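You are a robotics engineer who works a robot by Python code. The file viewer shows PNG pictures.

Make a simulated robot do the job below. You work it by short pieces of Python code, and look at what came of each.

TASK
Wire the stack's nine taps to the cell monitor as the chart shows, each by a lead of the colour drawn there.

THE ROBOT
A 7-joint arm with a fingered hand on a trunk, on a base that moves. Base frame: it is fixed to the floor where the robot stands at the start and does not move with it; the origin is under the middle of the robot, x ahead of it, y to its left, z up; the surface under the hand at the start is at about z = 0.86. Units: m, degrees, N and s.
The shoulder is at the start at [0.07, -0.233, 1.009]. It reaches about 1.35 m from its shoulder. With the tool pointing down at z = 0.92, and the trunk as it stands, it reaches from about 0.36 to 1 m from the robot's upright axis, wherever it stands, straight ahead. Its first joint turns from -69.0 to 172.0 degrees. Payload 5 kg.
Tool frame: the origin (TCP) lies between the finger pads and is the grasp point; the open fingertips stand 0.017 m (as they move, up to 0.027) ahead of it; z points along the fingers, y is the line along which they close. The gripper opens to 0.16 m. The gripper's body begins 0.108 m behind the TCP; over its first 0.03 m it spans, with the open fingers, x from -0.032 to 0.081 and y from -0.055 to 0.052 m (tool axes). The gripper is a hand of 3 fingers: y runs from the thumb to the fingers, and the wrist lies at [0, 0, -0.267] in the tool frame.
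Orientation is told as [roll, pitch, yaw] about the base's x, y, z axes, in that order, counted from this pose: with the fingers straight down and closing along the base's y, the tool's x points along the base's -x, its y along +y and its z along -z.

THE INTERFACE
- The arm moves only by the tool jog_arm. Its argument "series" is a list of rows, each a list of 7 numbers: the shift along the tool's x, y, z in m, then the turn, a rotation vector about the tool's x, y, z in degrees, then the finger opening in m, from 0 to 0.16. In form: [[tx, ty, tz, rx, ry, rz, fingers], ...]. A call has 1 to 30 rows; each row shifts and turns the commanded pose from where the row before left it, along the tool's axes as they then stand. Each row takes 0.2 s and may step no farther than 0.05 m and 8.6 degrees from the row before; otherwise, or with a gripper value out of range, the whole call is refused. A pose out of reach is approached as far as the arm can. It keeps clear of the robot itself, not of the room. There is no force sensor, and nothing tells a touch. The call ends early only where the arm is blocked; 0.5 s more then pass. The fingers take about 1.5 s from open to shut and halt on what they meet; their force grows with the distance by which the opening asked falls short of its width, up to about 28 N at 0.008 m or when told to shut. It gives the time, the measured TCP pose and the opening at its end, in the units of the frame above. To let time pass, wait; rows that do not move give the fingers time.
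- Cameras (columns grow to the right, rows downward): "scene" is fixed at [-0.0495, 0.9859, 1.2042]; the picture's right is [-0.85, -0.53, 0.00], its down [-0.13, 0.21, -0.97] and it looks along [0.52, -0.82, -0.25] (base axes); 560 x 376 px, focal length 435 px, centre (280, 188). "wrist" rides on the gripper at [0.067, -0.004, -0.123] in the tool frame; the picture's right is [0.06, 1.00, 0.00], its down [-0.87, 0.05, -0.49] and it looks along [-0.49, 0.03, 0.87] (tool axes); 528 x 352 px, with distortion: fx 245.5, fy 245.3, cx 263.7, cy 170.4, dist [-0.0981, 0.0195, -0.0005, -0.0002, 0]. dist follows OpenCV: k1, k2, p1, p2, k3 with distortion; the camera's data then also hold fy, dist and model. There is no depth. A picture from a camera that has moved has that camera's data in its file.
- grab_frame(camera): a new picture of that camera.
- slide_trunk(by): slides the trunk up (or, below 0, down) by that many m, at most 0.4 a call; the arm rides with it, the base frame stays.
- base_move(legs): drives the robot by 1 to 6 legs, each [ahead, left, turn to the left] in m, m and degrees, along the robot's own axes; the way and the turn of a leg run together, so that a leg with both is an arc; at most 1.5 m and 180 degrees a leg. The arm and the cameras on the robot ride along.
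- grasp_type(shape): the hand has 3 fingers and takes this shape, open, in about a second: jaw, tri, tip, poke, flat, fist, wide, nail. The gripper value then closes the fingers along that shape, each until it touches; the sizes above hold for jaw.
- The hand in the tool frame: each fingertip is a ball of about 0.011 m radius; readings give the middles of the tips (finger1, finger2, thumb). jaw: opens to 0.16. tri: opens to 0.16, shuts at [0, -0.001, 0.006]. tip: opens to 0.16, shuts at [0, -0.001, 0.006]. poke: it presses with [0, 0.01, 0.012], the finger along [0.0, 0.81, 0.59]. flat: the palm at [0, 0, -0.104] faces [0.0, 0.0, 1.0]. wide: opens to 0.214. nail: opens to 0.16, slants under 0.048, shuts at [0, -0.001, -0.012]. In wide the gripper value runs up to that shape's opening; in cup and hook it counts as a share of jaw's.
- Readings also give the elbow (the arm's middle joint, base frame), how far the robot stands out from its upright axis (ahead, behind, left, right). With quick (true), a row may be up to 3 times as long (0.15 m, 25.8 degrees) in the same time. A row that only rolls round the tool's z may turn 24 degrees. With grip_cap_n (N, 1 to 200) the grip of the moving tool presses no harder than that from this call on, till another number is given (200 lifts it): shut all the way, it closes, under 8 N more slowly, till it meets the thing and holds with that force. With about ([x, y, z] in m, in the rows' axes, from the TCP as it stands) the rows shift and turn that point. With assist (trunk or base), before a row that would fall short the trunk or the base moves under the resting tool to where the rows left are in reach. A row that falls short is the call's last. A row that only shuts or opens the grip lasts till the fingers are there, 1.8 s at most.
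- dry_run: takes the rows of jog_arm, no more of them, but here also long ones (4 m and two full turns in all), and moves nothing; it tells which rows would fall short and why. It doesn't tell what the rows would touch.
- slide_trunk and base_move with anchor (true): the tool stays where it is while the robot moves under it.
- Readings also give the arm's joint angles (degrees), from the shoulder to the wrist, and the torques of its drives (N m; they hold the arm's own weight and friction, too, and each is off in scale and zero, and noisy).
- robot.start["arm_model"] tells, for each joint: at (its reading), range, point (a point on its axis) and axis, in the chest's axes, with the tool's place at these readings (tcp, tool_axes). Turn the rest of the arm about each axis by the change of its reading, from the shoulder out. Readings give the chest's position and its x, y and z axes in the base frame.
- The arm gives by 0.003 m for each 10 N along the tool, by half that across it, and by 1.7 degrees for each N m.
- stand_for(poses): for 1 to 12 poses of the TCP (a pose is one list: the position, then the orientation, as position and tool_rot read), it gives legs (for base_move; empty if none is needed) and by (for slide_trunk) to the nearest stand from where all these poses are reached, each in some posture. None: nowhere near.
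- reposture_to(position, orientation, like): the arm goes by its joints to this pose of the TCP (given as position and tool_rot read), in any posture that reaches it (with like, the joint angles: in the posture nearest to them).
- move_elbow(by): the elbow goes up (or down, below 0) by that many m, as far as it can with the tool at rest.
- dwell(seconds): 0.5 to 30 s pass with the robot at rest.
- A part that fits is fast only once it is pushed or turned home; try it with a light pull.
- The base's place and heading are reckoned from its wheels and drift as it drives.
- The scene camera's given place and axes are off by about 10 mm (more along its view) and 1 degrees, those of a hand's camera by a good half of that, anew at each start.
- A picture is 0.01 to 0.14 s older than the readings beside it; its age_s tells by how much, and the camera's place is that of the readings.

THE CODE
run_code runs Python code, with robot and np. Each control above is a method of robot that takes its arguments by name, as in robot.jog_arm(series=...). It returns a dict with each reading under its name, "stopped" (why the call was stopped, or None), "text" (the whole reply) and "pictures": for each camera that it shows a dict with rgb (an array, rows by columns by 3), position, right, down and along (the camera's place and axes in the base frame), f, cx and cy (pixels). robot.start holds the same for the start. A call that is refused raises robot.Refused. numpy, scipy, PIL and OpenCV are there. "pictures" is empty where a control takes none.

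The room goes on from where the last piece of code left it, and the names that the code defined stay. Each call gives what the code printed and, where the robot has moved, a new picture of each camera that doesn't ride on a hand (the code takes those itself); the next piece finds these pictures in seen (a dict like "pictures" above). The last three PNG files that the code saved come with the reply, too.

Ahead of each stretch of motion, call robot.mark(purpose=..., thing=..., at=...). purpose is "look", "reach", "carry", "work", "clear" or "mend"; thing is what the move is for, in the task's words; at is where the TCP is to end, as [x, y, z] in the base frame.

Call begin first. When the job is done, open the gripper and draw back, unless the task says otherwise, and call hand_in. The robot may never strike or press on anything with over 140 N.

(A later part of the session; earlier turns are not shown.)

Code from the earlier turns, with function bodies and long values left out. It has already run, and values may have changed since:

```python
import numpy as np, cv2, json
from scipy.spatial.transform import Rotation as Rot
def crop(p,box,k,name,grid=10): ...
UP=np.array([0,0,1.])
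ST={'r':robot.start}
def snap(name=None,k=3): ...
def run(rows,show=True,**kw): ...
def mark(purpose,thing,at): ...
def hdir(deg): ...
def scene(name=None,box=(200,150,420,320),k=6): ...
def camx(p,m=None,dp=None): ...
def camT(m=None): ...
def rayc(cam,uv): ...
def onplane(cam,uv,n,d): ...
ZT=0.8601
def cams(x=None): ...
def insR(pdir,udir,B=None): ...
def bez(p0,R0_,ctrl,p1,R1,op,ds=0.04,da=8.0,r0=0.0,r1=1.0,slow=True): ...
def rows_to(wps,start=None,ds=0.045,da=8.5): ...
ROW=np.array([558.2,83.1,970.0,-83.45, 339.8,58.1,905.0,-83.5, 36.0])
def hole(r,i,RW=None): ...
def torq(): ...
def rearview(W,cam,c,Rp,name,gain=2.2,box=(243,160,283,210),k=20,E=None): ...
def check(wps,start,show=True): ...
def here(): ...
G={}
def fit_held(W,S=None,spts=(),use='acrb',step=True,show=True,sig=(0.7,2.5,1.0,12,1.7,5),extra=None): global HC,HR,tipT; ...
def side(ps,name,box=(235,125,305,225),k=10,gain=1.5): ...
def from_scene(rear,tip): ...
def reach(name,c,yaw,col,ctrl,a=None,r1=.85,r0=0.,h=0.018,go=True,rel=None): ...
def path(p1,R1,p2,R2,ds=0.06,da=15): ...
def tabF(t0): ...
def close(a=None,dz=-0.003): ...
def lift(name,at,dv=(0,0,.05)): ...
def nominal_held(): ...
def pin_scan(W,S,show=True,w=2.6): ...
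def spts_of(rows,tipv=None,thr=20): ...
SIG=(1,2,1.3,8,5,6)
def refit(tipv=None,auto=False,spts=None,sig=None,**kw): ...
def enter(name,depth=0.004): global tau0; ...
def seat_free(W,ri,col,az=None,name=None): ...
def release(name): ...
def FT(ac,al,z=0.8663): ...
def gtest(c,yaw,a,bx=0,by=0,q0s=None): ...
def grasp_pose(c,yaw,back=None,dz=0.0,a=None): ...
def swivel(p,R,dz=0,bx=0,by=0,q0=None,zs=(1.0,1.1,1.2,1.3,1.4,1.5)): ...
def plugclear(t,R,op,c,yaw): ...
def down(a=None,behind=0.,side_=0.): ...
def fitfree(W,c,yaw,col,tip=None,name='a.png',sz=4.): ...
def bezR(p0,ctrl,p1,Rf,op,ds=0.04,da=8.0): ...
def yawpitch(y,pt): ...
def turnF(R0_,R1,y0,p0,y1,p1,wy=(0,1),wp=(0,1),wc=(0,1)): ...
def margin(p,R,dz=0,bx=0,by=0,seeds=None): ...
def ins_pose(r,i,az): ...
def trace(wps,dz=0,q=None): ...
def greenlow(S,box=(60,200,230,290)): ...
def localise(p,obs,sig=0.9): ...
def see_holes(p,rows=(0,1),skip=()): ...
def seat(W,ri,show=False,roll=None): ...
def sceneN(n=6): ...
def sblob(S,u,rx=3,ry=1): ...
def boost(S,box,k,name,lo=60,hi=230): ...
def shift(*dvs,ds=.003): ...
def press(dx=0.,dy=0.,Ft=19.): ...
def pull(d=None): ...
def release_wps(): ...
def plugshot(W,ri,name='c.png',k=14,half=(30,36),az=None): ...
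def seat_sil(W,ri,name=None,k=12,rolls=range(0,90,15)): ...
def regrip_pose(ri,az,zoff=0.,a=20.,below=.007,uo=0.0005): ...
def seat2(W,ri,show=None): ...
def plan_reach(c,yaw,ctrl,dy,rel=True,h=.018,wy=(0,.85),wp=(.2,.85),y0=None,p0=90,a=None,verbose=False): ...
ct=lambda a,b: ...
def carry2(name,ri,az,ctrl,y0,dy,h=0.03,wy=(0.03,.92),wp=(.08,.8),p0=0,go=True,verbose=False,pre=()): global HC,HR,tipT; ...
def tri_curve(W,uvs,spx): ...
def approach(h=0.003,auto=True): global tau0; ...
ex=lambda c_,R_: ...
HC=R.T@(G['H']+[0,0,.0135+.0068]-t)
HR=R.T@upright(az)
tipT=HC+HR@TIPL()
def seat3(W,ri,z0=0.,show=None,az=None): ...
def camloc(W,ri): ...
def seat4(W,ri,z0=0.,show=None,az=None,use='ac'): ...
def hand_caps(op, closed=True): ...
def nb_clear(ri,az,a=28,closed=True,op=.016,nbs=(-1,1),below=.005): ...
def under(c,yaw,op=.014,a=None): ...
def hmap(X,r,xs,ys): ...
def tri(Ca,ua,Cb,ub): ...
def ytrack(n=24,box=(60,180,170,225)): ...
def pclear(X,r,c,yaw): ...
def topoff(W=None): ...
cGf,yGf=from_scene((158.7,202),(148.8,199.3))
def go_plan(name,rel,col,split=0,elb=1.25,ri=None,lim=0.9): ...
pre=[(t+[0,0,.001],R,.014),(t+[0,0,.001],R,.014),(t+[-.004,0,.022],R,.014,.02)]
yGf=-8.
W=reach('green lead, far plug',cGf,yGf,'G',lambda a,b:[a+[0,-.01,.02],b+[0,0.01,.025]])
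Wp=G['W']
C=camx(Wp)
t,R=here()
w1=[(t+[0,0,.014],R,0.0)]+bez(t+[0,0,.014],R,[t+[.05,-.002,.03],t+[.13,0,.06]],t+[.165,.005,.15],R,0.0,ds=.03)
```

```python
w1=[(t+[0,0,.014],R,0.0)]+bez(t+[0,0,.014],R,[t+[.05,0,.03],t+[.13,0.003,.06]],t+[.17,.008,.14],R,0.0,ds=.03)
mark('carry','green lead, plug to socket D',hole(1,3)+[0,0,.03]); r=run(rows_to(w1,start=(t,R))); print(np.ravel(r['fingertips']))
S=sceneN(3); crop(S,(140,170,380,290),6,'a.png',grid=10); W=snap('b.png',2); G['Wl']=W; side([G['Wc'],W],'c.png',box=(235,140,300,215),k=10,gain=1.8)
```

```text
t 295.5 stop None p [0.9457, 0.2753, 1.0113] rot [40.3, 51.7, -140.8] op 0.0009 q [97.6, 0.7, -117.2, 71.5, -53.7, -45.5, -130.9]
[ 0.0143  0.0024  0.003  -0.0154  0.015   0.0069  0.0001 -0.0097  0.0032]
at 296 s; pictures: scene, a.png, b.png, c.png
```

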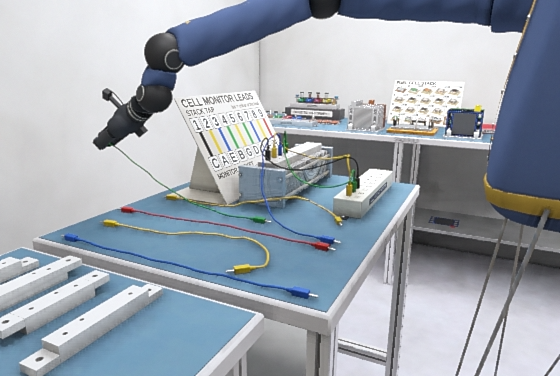

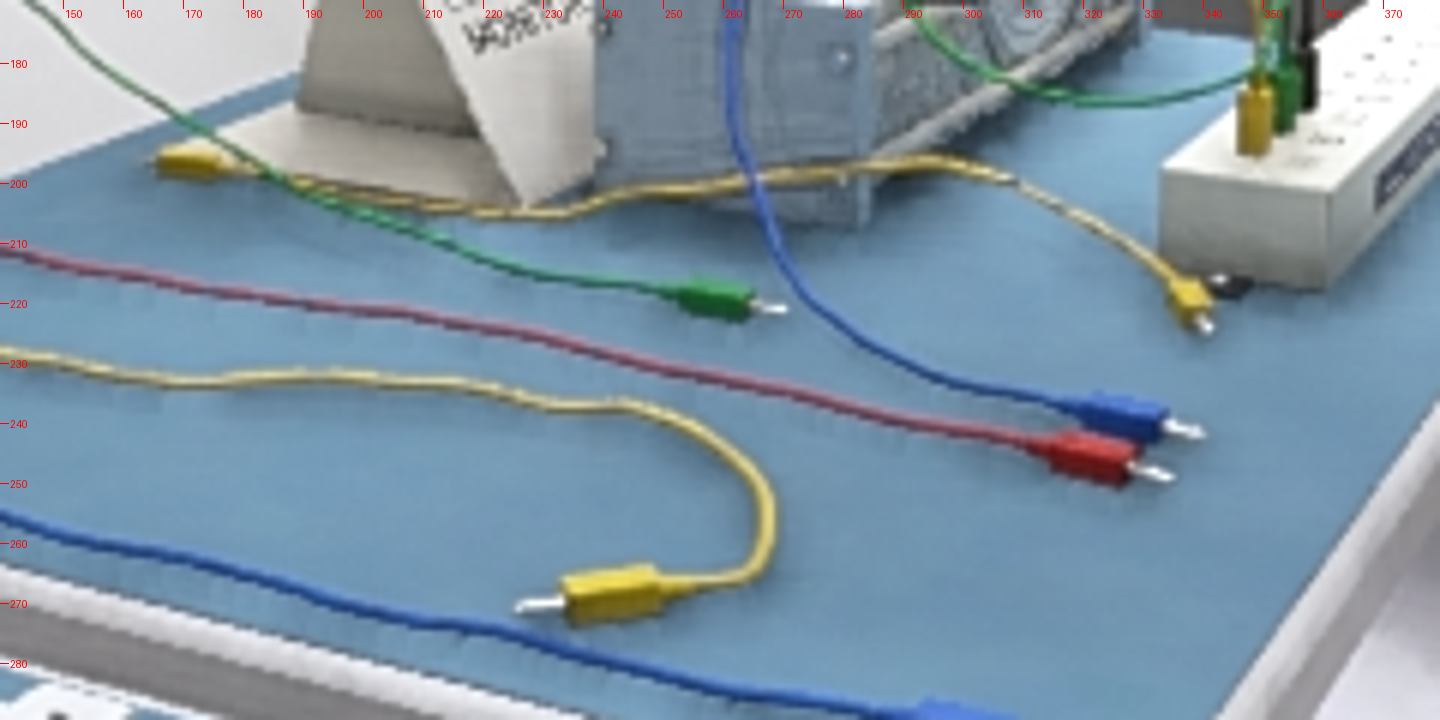

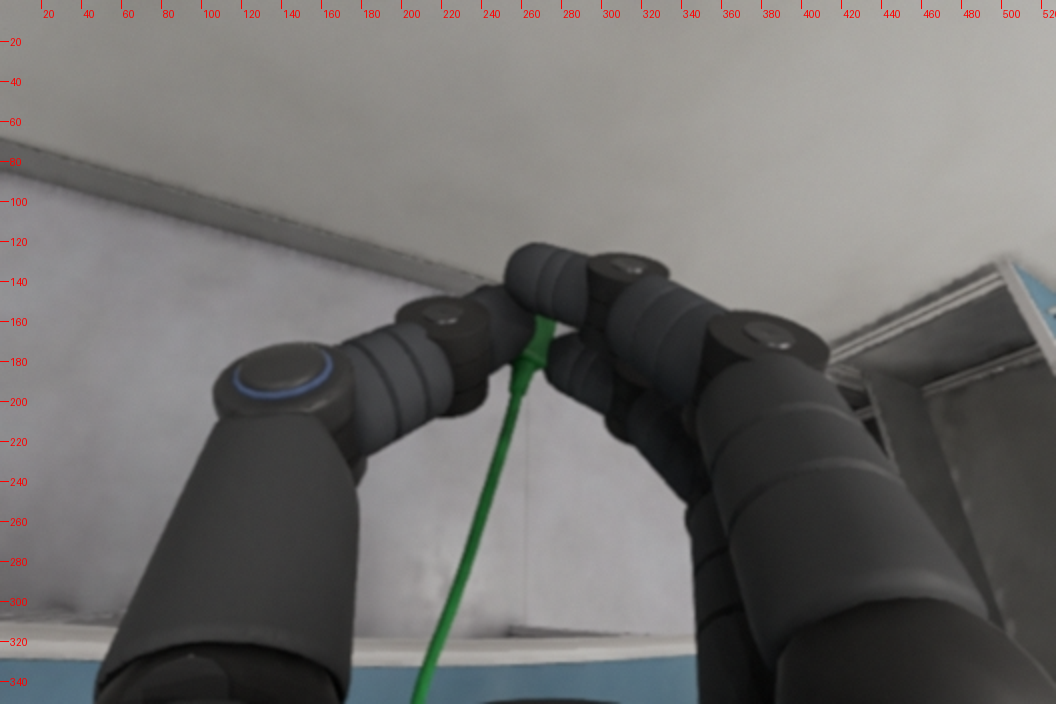

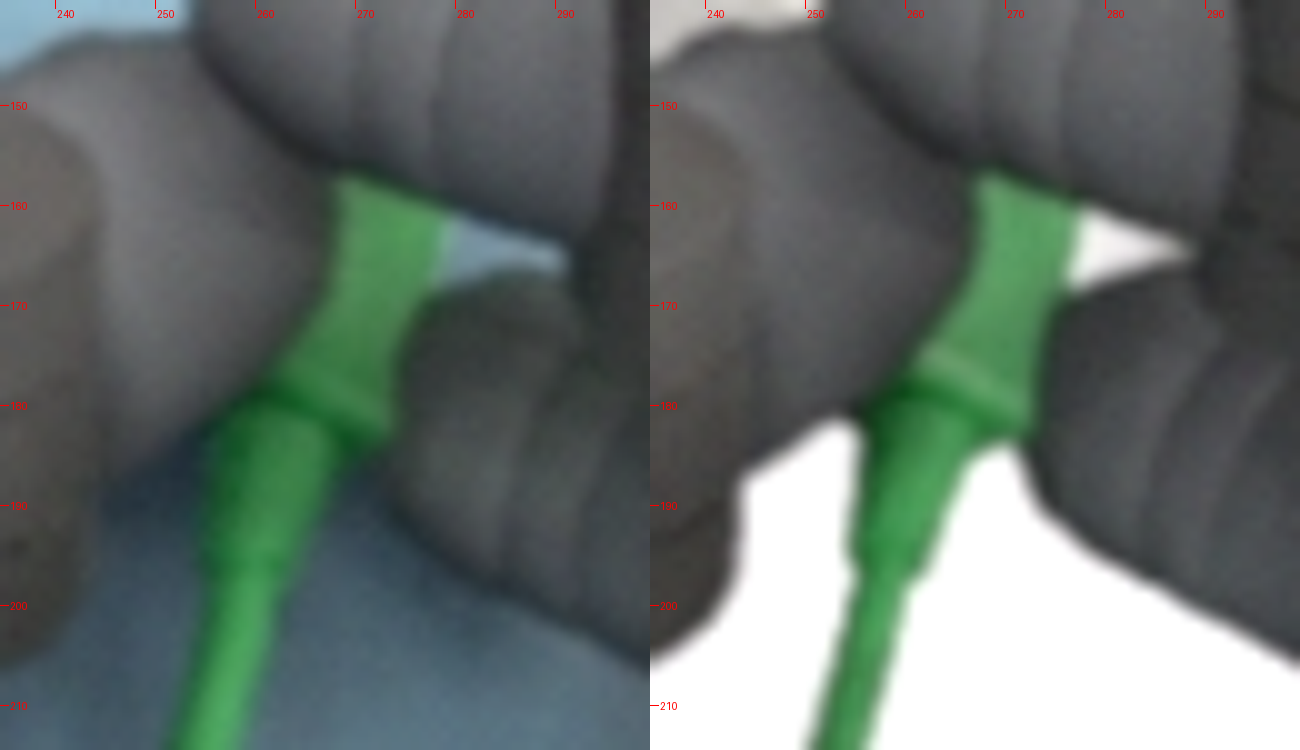

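```python
from scipy.interpolate import splprep, splev
def shaped(pts,Rf,ds=.045,da=8.,N=6.4,op=0.0):
    """smooth path through pts; its speed is averaged over one swing of the hanging lead"""
    P=np.array(pts,float); tck,u=splprep(P.T,s=0,k=min(3,len(P)-1)); C=np.array(splev(np.linspace(0,1,400),tck)).T
    L=np.r_[0,np.cumsum(np.linalg.norm(np.diff(C,axis=0),axis=1))]; w=L/L[-1]; Rs=Rot.from_matrix([Rf(x) for x in w]); dA=np.degrees((Rs[:-1].inv()*Rs[1:]).magnitude())
    cost=np.r_[0,np.cumsum(np.maximum(np.diff(L)/ds,dA/da))]; m=int(np.ceil(cost[-1]+N)); sc=cost[-1]/(m-N); out=[]
    for k in range(1,m+1):
        c=np.clip((k-np.linspace(0,N,33))*sc,0,cost[-1]); out.append((np.array([np.interp(c,cost,C[:,j]).mean() for j in range(3)]),Rf(float(np.interp(c,cost,w).mean())),op,.0499))
    return out
G['HC'],G['HR']=nominal_held(); fit_held(G['Wl'],sig=SIG,step=False,show=True)
t,R=here(); Rh=insR(HR[:,0],hdir(-60))
wps=shaped([t,(.85,.285,1.18),(.68,.28,1.295),(.50,.245,1.345),(.38,.27,1.385),(.252,.338,1.36)],turnF(R,Rh,-8,0,-60,90,wy=(.1,1),wp=(0,.75),wc=(0,.9)),ds=.049)
check(wps,(t,R)); rows=rows_to(wps,start=(t,R),ds=.0499,da=8.59); print(len(rows),robot.dry_run(series=rows[:30])['text'].split('\n')[0]); trace(wps[::2])
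print([round(float(np.linalg.norm(w[0]-[.445,.245,ZT])),3) for w in wps])
```

```text
x [ 0.2  0.8  0.9 -2.6  2.1  1.3] n [ 9 14  4  8] k None rms 0.48 tip psu [ 39.7  -4.5 -11.1] +- [0.8 1.7 3.5]
{'stack': (0.227, 'j6'), 'mon': (0.409, 'fa'), 'chart': (0.064, 'box'), 'table': (0.145, 'thP')} ik 0.0 [124.  22. -81. 124. -53.  41. -19.]
25 every row is in reach
[0.94 0.28 1.02] [  97.    1. -116.   71.  -54.  -45. -132.] el [ 0.48 -0.05  1.38] 0.0
[0.93 0.28 1.04] [  98.    2. -112.   72.  -59.  -42. -132.] el [ 0.48 -0.06  1.4 ] 0.0
[0.9  0.28 1.09] [ 101.    3. -106.   73.  -68.  -33. -131.] el [ 0.48 -0.07  1.43] 0.0
[0.85 0.28 1.16] [ 106.    1. -101.   70.  -81.  -18. -125.] el [ 0.46 -0.05  1.48] 0.0
[0.79 0.28 1.22] [ 116.   -1. -106.   69.  -84.    5. -119.] el [ 0.43 -0.03  1.56] 0.0035
[0.71 0.28 1.27] [ 124.    0. -110.   73.  -84.   26. -112.] el [ 0.4  -0.04  1.63] 0.001
[0.62 0.27 1.31] [ 128.    5. -110.   80.  -83.   41. -104.] el [ 0.37 -0.09  1.67] 0.0
[0.54 0.26 1.34] [ 129.   13. -105.   90.  -79.   51.  -90.] el [ 0.36 -0.17  1.67] 0.0
[0.45 0.26 1.36] [125.  22. -94. 101. -71.  55. -70.] el [ 0.36 -0.25  1.63] 0.0
[0.36 0.28 1.37] [123.  25. -85. 112. -65.  50. -48.] el [ 0.36 -0.28  1.61] 0.0
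[0.3  0.31 1.37] [122.  24. -80. 119. -61.  46. -32.] el [ 0.37 -0.27  1.61] 0.0
[0.26 0.33 1.37] [121.  22. -77. 122. -59.  42. -23.] el [ 0.37 -0.25  1.61] 0.0
[0.25 0.34 1.36] [121.  21. -77. 124. -57.  41. -19.] el [ 0.38 -0.25  1.61] 0.0
[0.523, 0.522, 0.521, 0.518, 0.515, 0.512, 0.509, 0.506, 0.502, 0.497, 0.491, 0.486, 0.483, 0.482, 0.485, 0.492, 0.501, 0.511, 0.521, 0.53, 0.537, 0.542, 0.544, 0.544, 0.543]
at 296 s; pictures: scene, c.png
```

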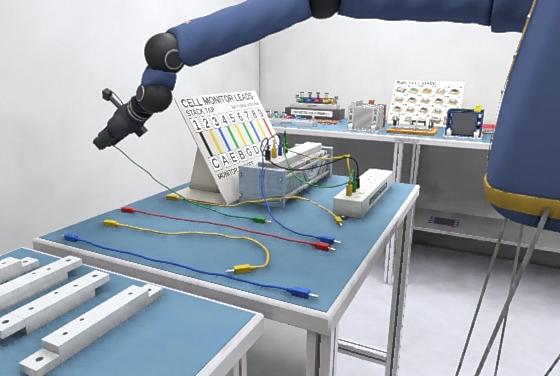

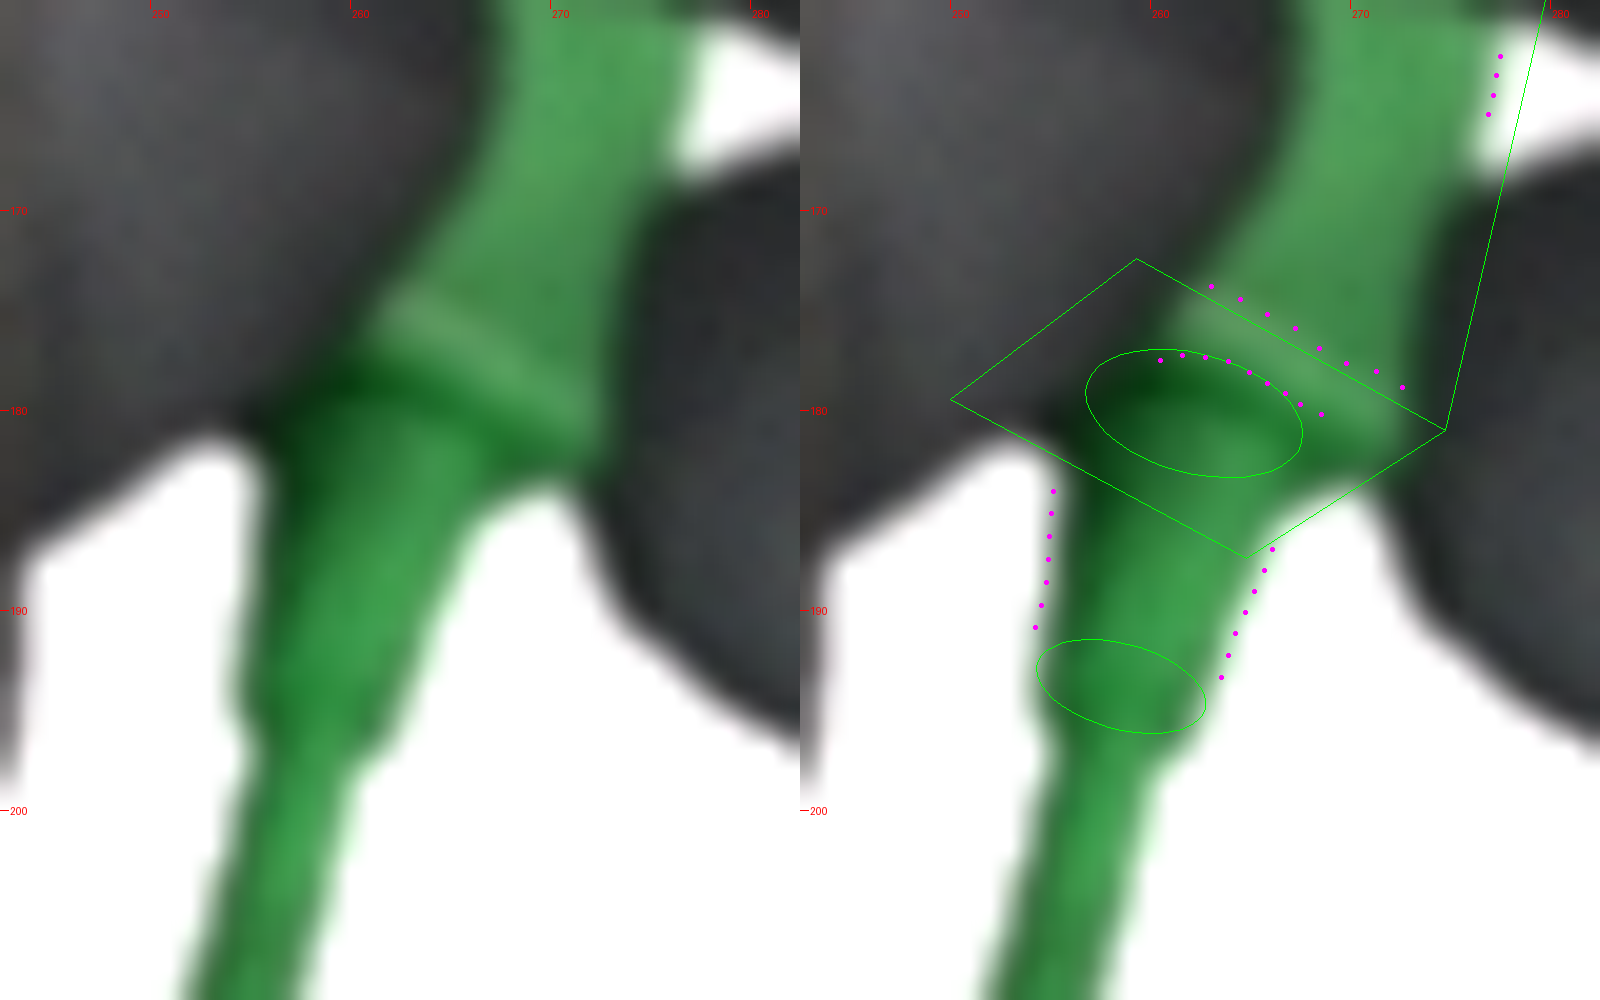

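```python
wps=shaped([t,(.83,.29,1.15),(.68,.285,1.25),(.53,.25,1.305),(.40,.255,1.365),(.252,.338,1.355)],turnF(R,Rh,-8,0,-60,90,wy=(.15,1),wp=(0.05,.8),wc=(0,.9)),ds=.049)
w_,em,q_=check(wps,(t,R)); rows=rows_to(wps,start=(t,R),ds=.0499,da=8.59); d=robot.dry_run(series=rows[:30])['text'].split('\n')[0]; print(len(rows),d)
print([round(float(np.linalg.norm(w[0]-[.445,.245,ZT])),3) for w in wps])
if 'every row' in d and w_['chart'][0]>.04:
    r=run(rows); print(np.ravel(r['fingertips']),r['elbow'])
    L=[scene() for _ in range(4)]; side(L,'a.png',box=(280,190,380,280),k=4,gain=1.0); W=snap('b.png',2); side([G['Wl'],W],'c.png',box=(235,140,300,215),k=10,gain=1.8)
```

```text
{'stack': (0.225, 'j6'), 'mon': (0.406, 'fa'), 'chart': (0.058, 'f2M'), 'table': (0.144, 'thP')} ik 0.0 [124.  22. -81. 124. -53.  41. -19.]
24 every row is in reach
[0.521, 0.518, 0.512, 0.505, 0.496, 0.486, 0.477, 0.468, 0.46, 0.454, 0.449, 0.447, 0.449, 0.455, 0.466, 0.479, 0.494, 0.507, 0.519, 0.529, 0.535, 0.538, 0.539, 0.539]
t 301.4 stop None p [0.251, 0.3385, 1.3543] rot [-12.2, -24.9, 149.4] op 0.0 q [123.1, 21.4, -79.5, 123.9, -54.9, 40.8, -18.7]
[ 0.0153  0.0017  0.0035 -0.0155  0.0144  0.006   0.     -0.0106  0.0053] [0.3645, -0.247, 1.6285]
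at 303 s; pictures: scene, a.png, b.png, c.png
```

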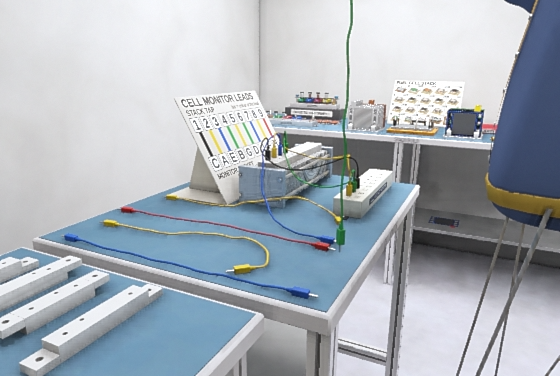

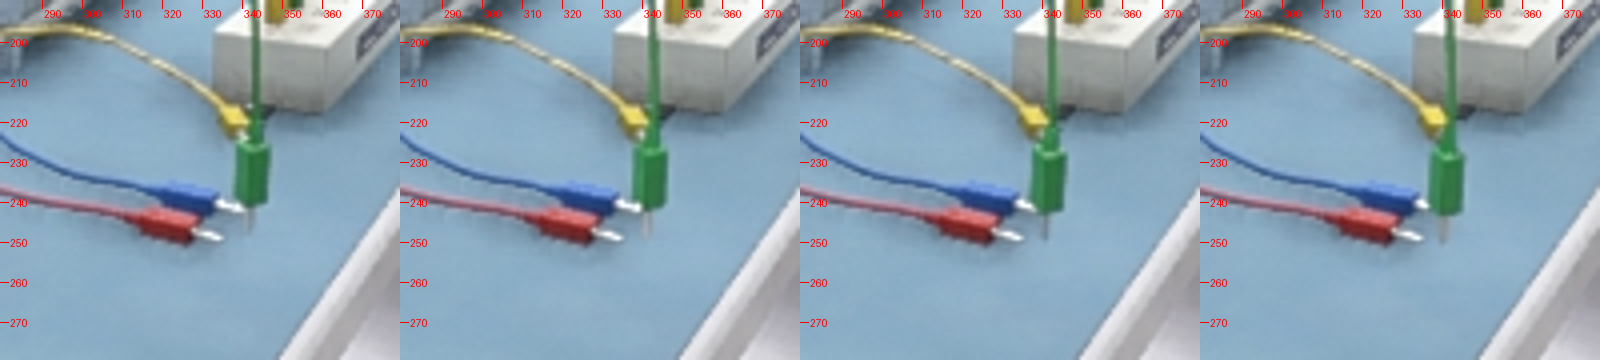

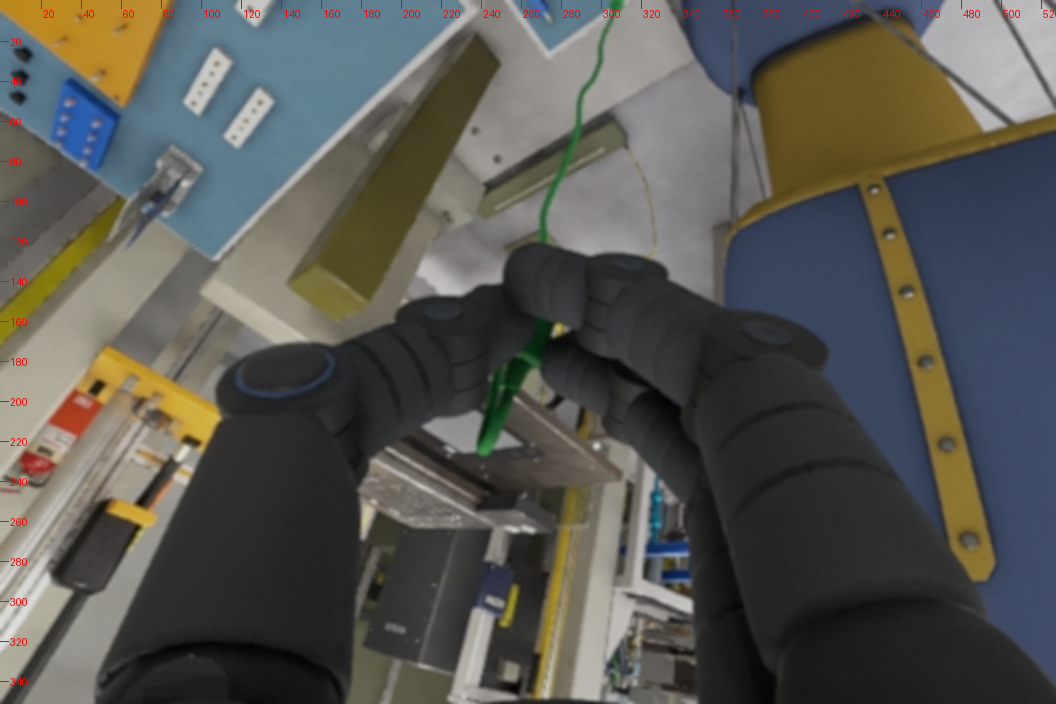

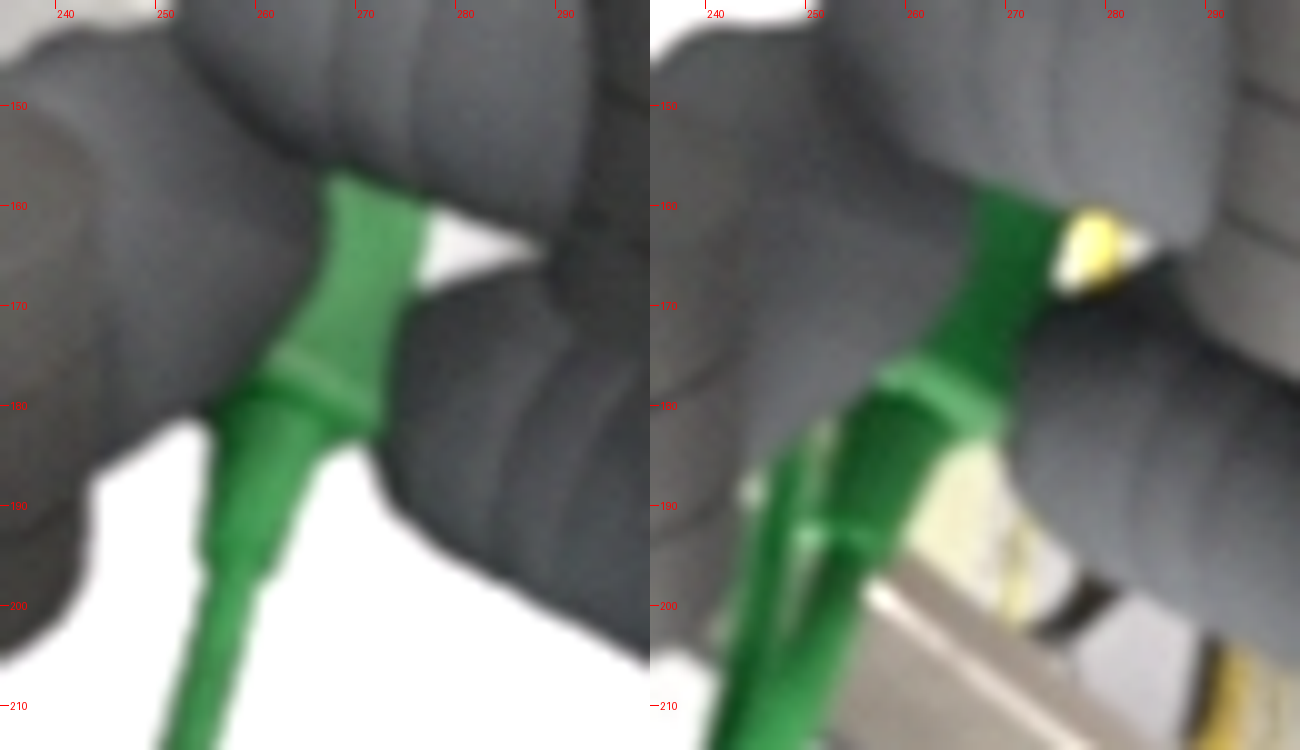

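```python
print(tri(camx(W),(307,3),cams(),(341.5,227)))
X0=tri(camx(W),(307,3),cams(),(341.5,227))[0]; d_=np.ravel(rayc(cams(),np.array([340.5,250.]))); s=(X0[1]-cams()[0][1])/d_[1]; tipF=cams()[0]+s*d_; print('tip',tipF)
G['x']=np.array([.2,0,.5,0,1,1.]); fit_held(W,sig=SIG,step=False,show=True)
```

```text
(array([0.215, 0.373, 0.95 ]), 0.003)
tip [0.214 0.373 0.909]
x [-0.3  1.4 -0.9 -1.6  0.9 -1.6] n [11 14  4  8] k None rms 0.47 tip psu [ 39.2  -5.8 -12.2] +- [0.8 1.5 3.3]
at 303 s; pictures: c.png
```

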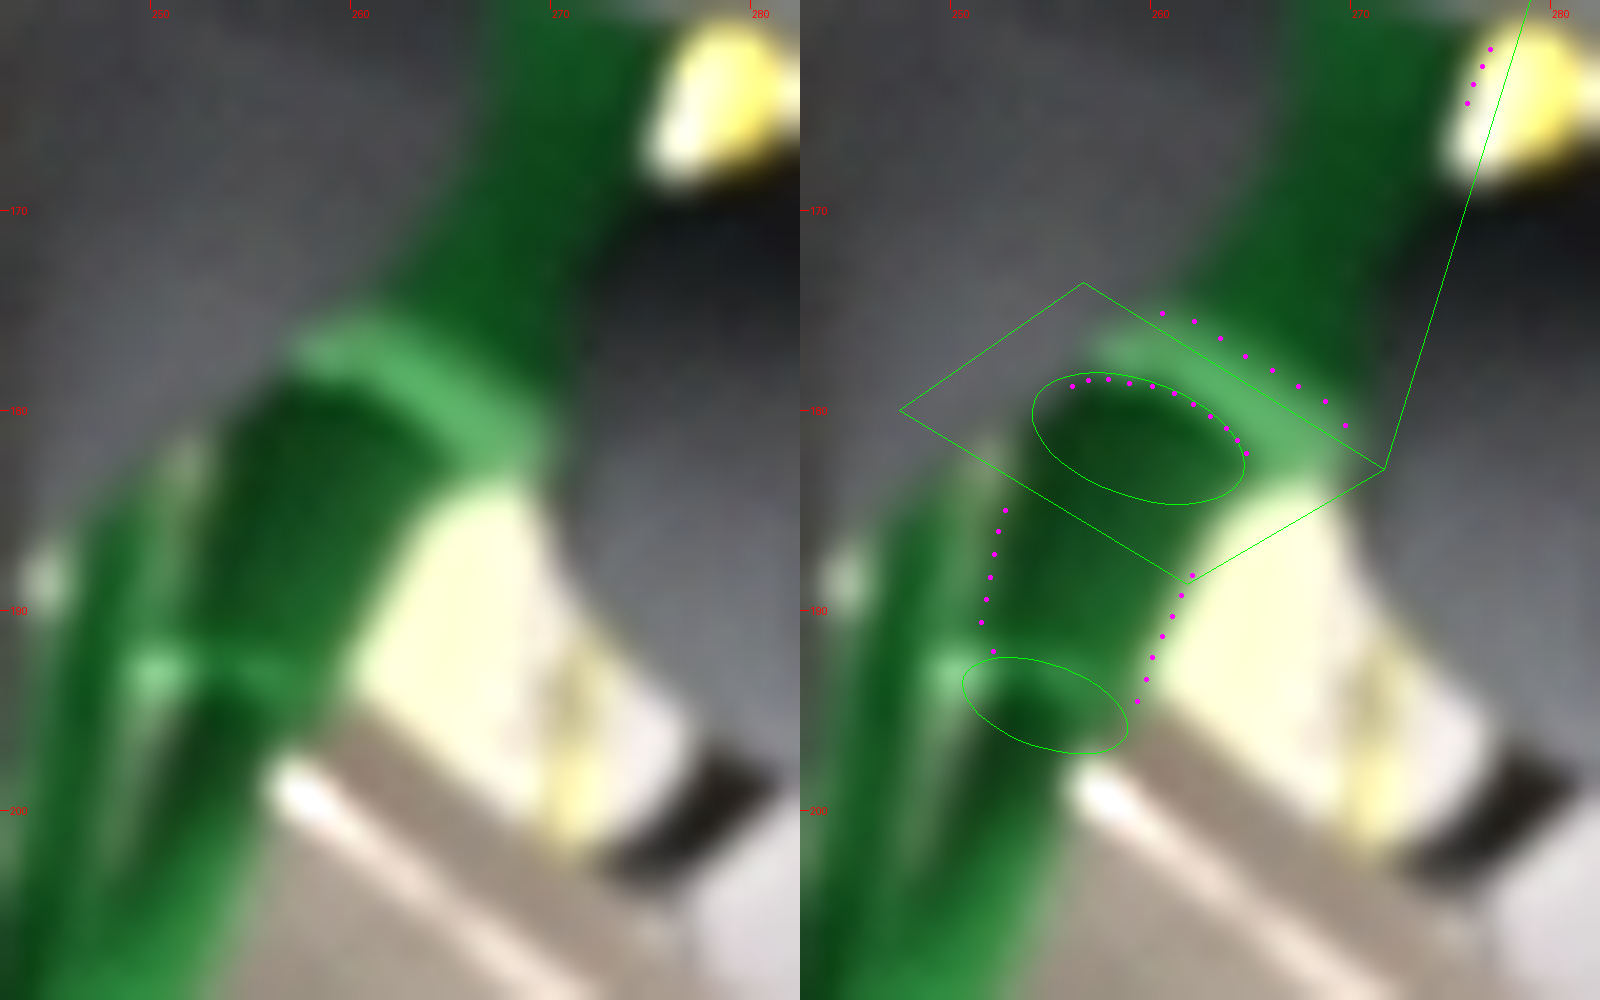

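```python
t,R=here(); p0=t+[.016,.01,-.05]
pre=[(t+[.006,.004,-.012],R,0.0),(t+[.013,.009,-.032],R,0.0),(p0,R,0.0)]
W=carry2('green lead, plug to socket D',(1,3),ROW[7],lambda a,b:[a+[.005,-.13,-.04],b+[-.003,.05,.17]],y0=-60,dy=-1,p0=90,pre=pre,wy=(0,.7))
```

```text
{'stack': (0.117, 'thP'), 'mon': (0.045, 'f1'), 'chart': (0.28, 'thP'), 'table': (0.089, 'f1')} ik 0.0 [ 92.  71. -98. 135. -60.  10. -59.]
18 every row is in reach
t 308.6 stop None p [0.3595, -0.0688, 0.9754] rot [-15.5, -24.3, 127.5] op 0.0 q [99.8, 70.8, -105.5, 135.8, -58.3, 11.3, -58.0]
[ 0.0153  0.0017  0.0035 -0.015   0.012   0.0072 -0.0006 -0.0098  0.0036] [0.1343, -0.591, 1.3489]
holes [(1, 3), (1, 4), (1, 5)] dp [ 0.55  0.23 -0.44 -0.01 -0.01 -0.02] res 0.4
scene tip [361.41 172.87] root [361.74 166.92]
at 309 s; pictures: scene, a.png, b.png, c.png
```

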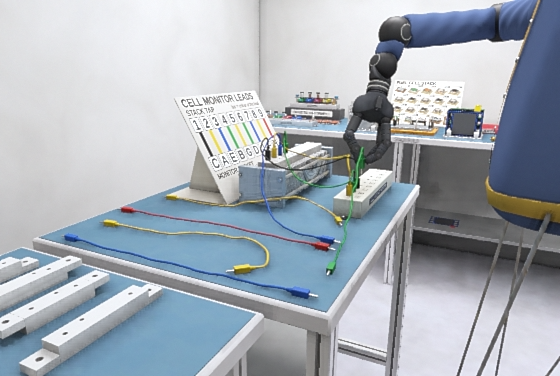

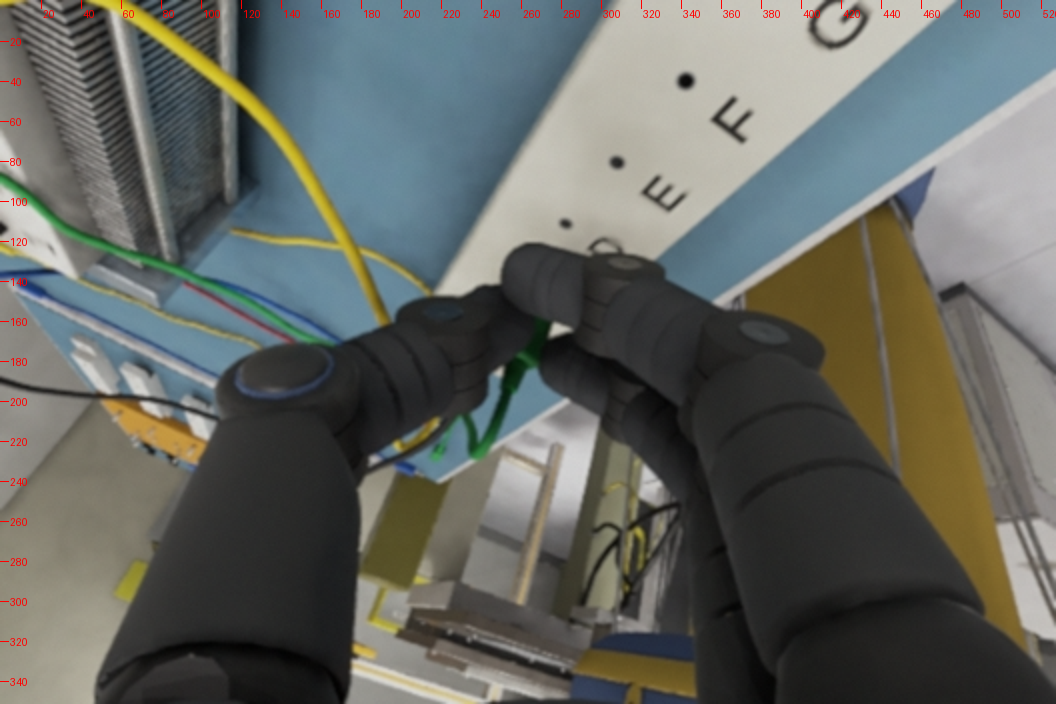

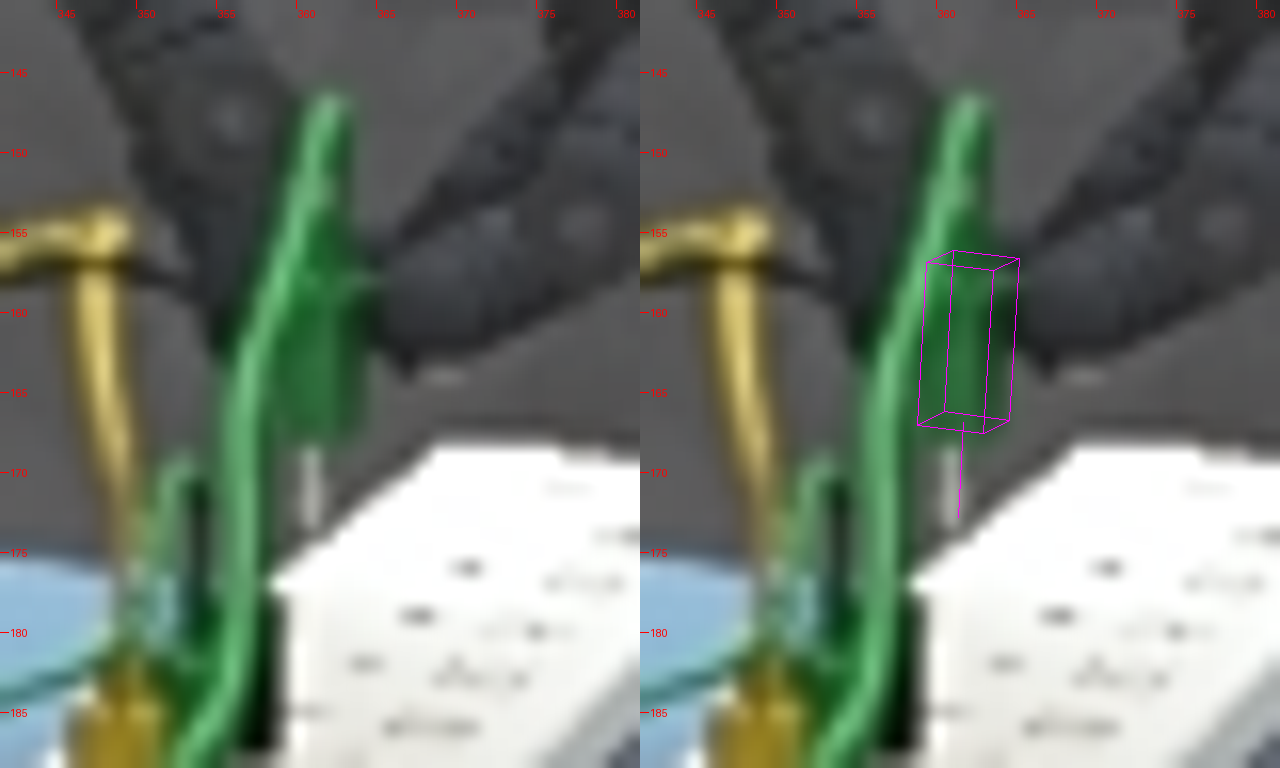

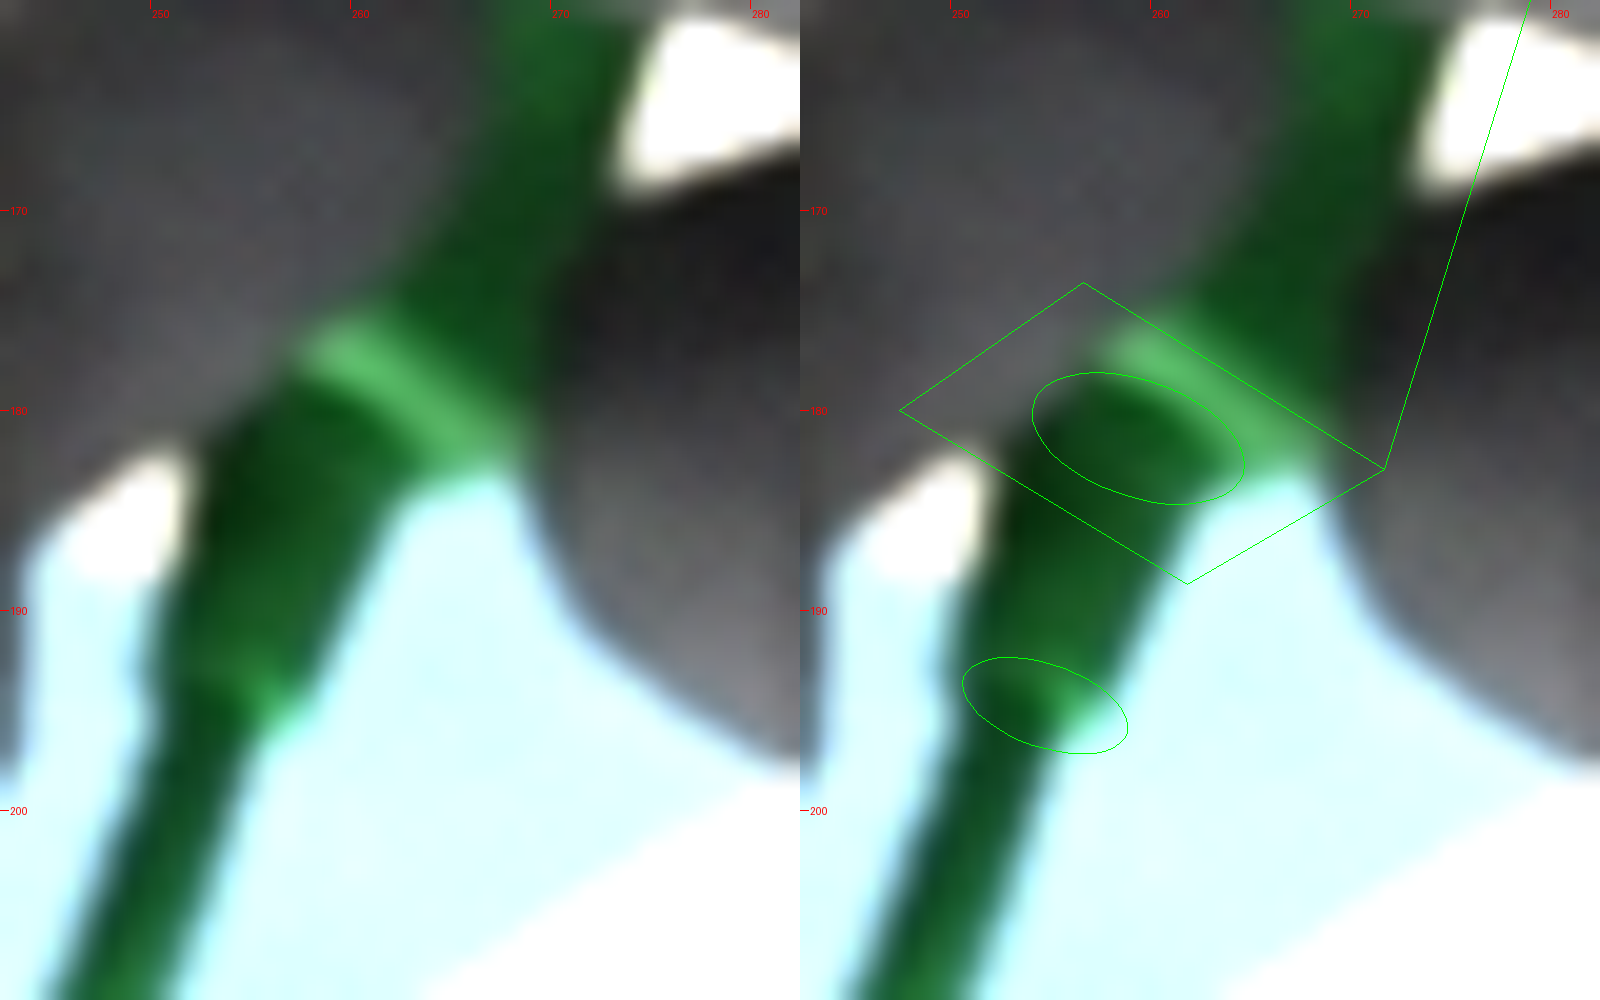

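```python
G['x']=np.array([-.3,1.6,-1.3,-1.6,.9,1.5])
fit_held(G['Ws'],spts=[(.0135,(361.15-.45,167.5),np.array([.25,.3])),(.026,(361.0-.45,172.3),np.array([.15,3]))],sig=(1,3,1.8,8,5,6),step=False,show=False)
approach(auto=False); rearview(G['Wa'],camT(),HC,HR,'c.png',2.2); print(ST['r']['fingertips'])
```

```text
x [ 0.4  2.1 -2.2 10.3 -0.1  0.3] n [ 9 14  6  8] k None rms 0.59 tip psu [ 39.8  -3.8 -12.9] +- [0.7 1.1 3.2]
holes [(1, 4), (1, 5)] dp [ 0.59  0.42  0.36  0.   -0.    0.  ] res 0.2
pin rows v,u,dark,model: [(179, 358.46, 106, 360.22), (180, 358.21, 193, 360.16), (181, 358.19, 205, 360.1), (182, 358.21, 205, 360.03), (183, 358.19, 219, 359.97), (184, 358.07, 231, 359.91), (185, 358.07, 243, 359.84)]
tip-hole [1.04 1.04 3.54]
scene tip [359.94 183.41] root [360.32 177.51]
scene hole [360.39 184.69]
[[0.0153, 0.0017, 0.0035], [-0.015, 0.012, 0.0072], [0.0004, -0.0099, 0.005]]
at 310 s; pictures: scene, a.png, b.png, c.png
```

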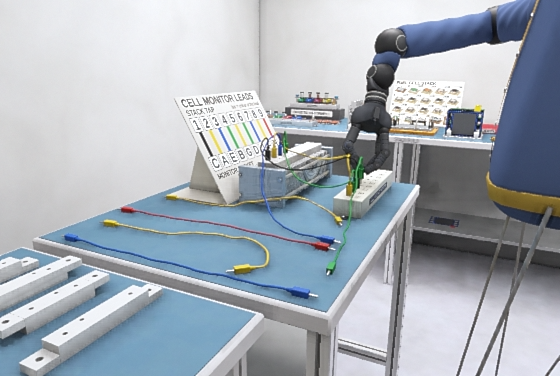

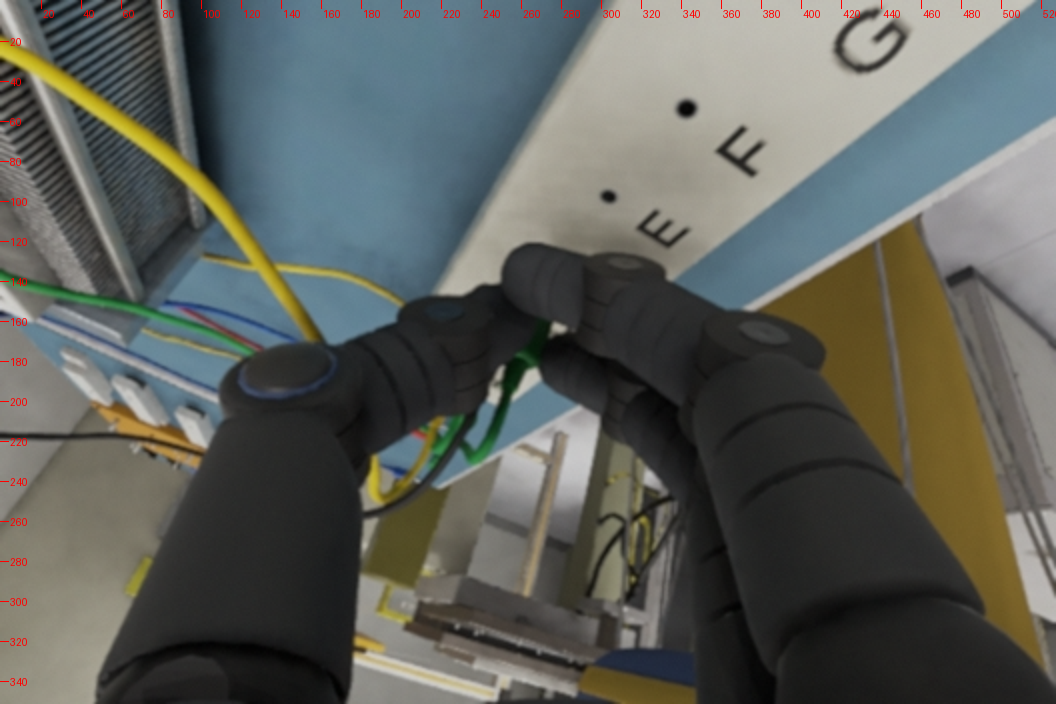

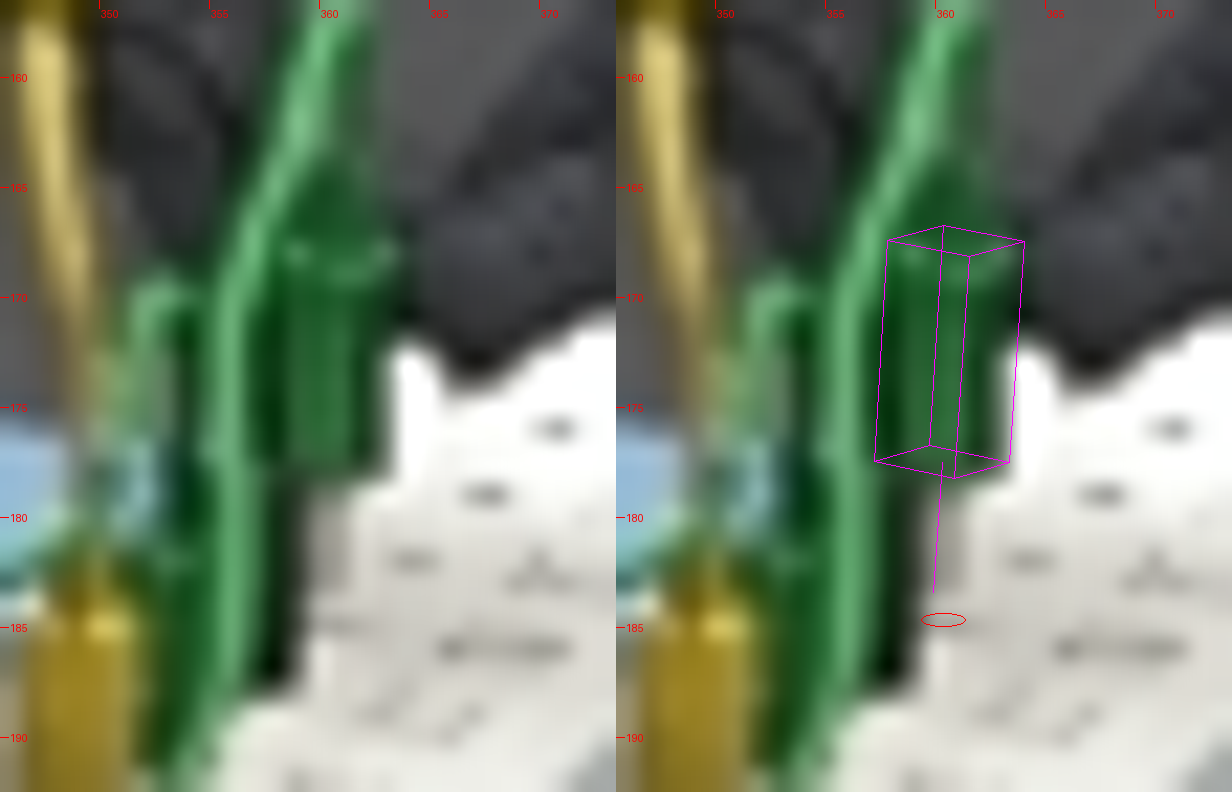

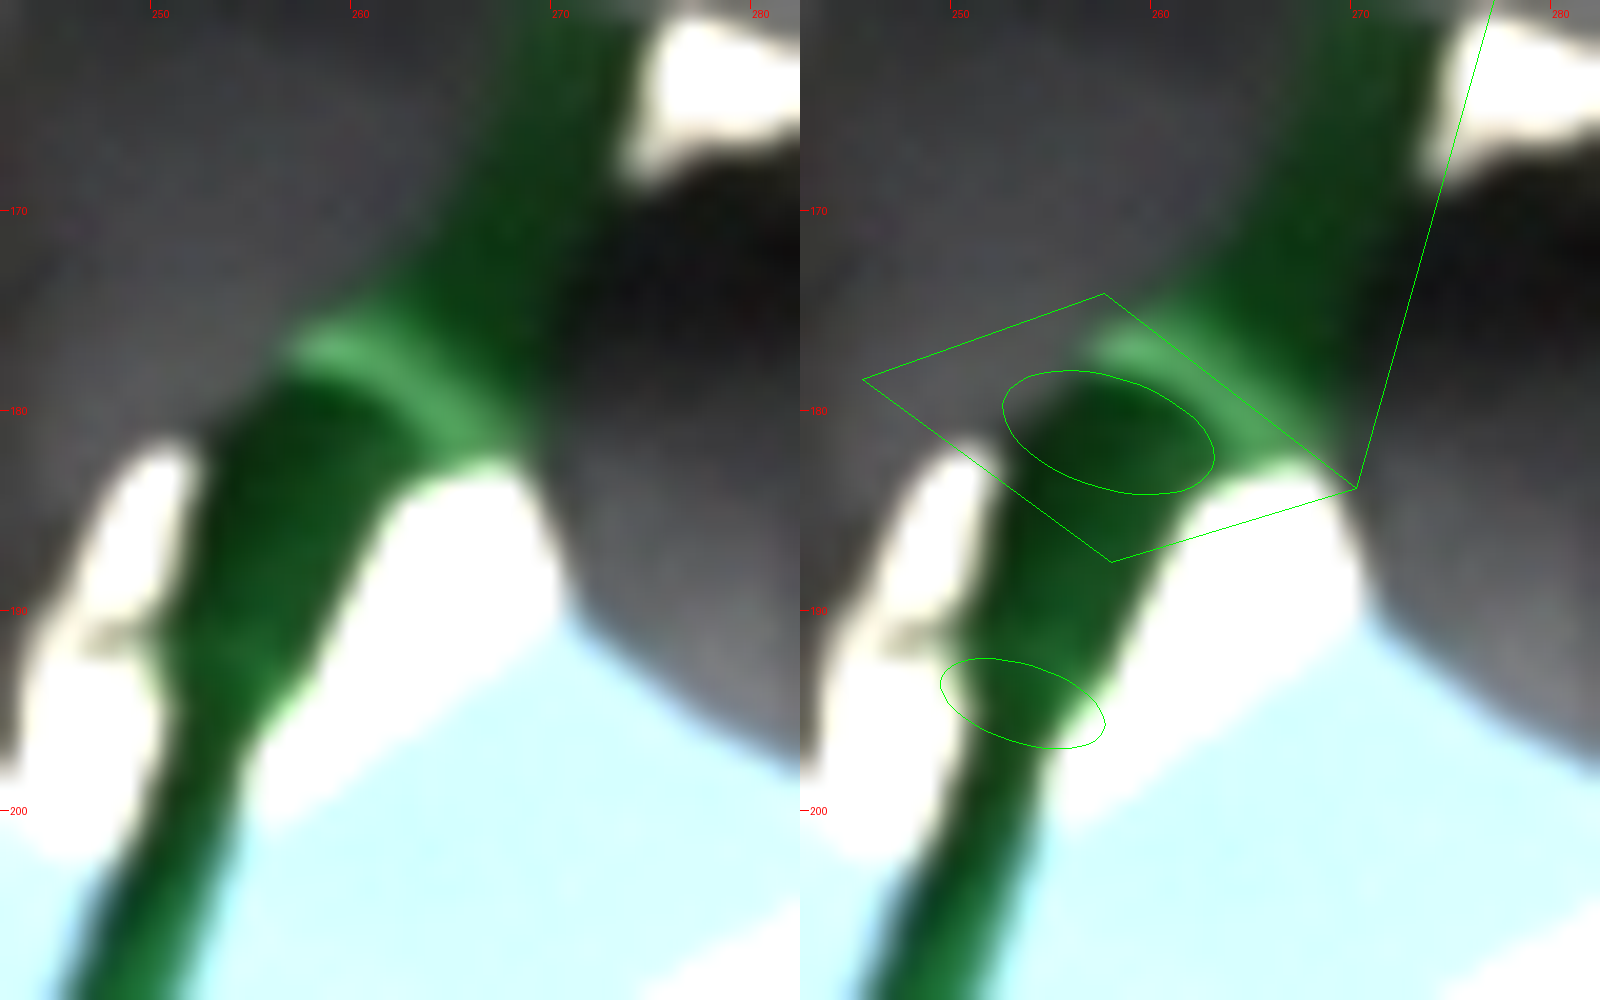

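```python
mark('work','green lead plug into socket D',G['H']-here()[1]@tipT-[0,0,.016]); tau0=torq()
W=shift([-.9,-.8,-1.8],[0,0,-5.5]); o=topoff(W)
```

```text
holes [(1, 4), (1, 5)] dp [-0.72 -0.17  0.14 -0.    0.   -0.01] res 0.2
tip-hole [ 1.07  1.36 -0.74] F [-0.1 -0.   8.6] tips y [-0.0005  0.0131 -0.0098]
scene tip [359.79 185.01] root [360.17 179.11]
scene hole [360.39 184.69]
dp [-0.7  -0.18  0.16 -0.01  0.   -0.02] 2
top off xy, proud [ 0.98  1.34 15.72] slip in picture [-0.05 -0.51]
at 311 s; pictures: scene, b.png, c.png
```

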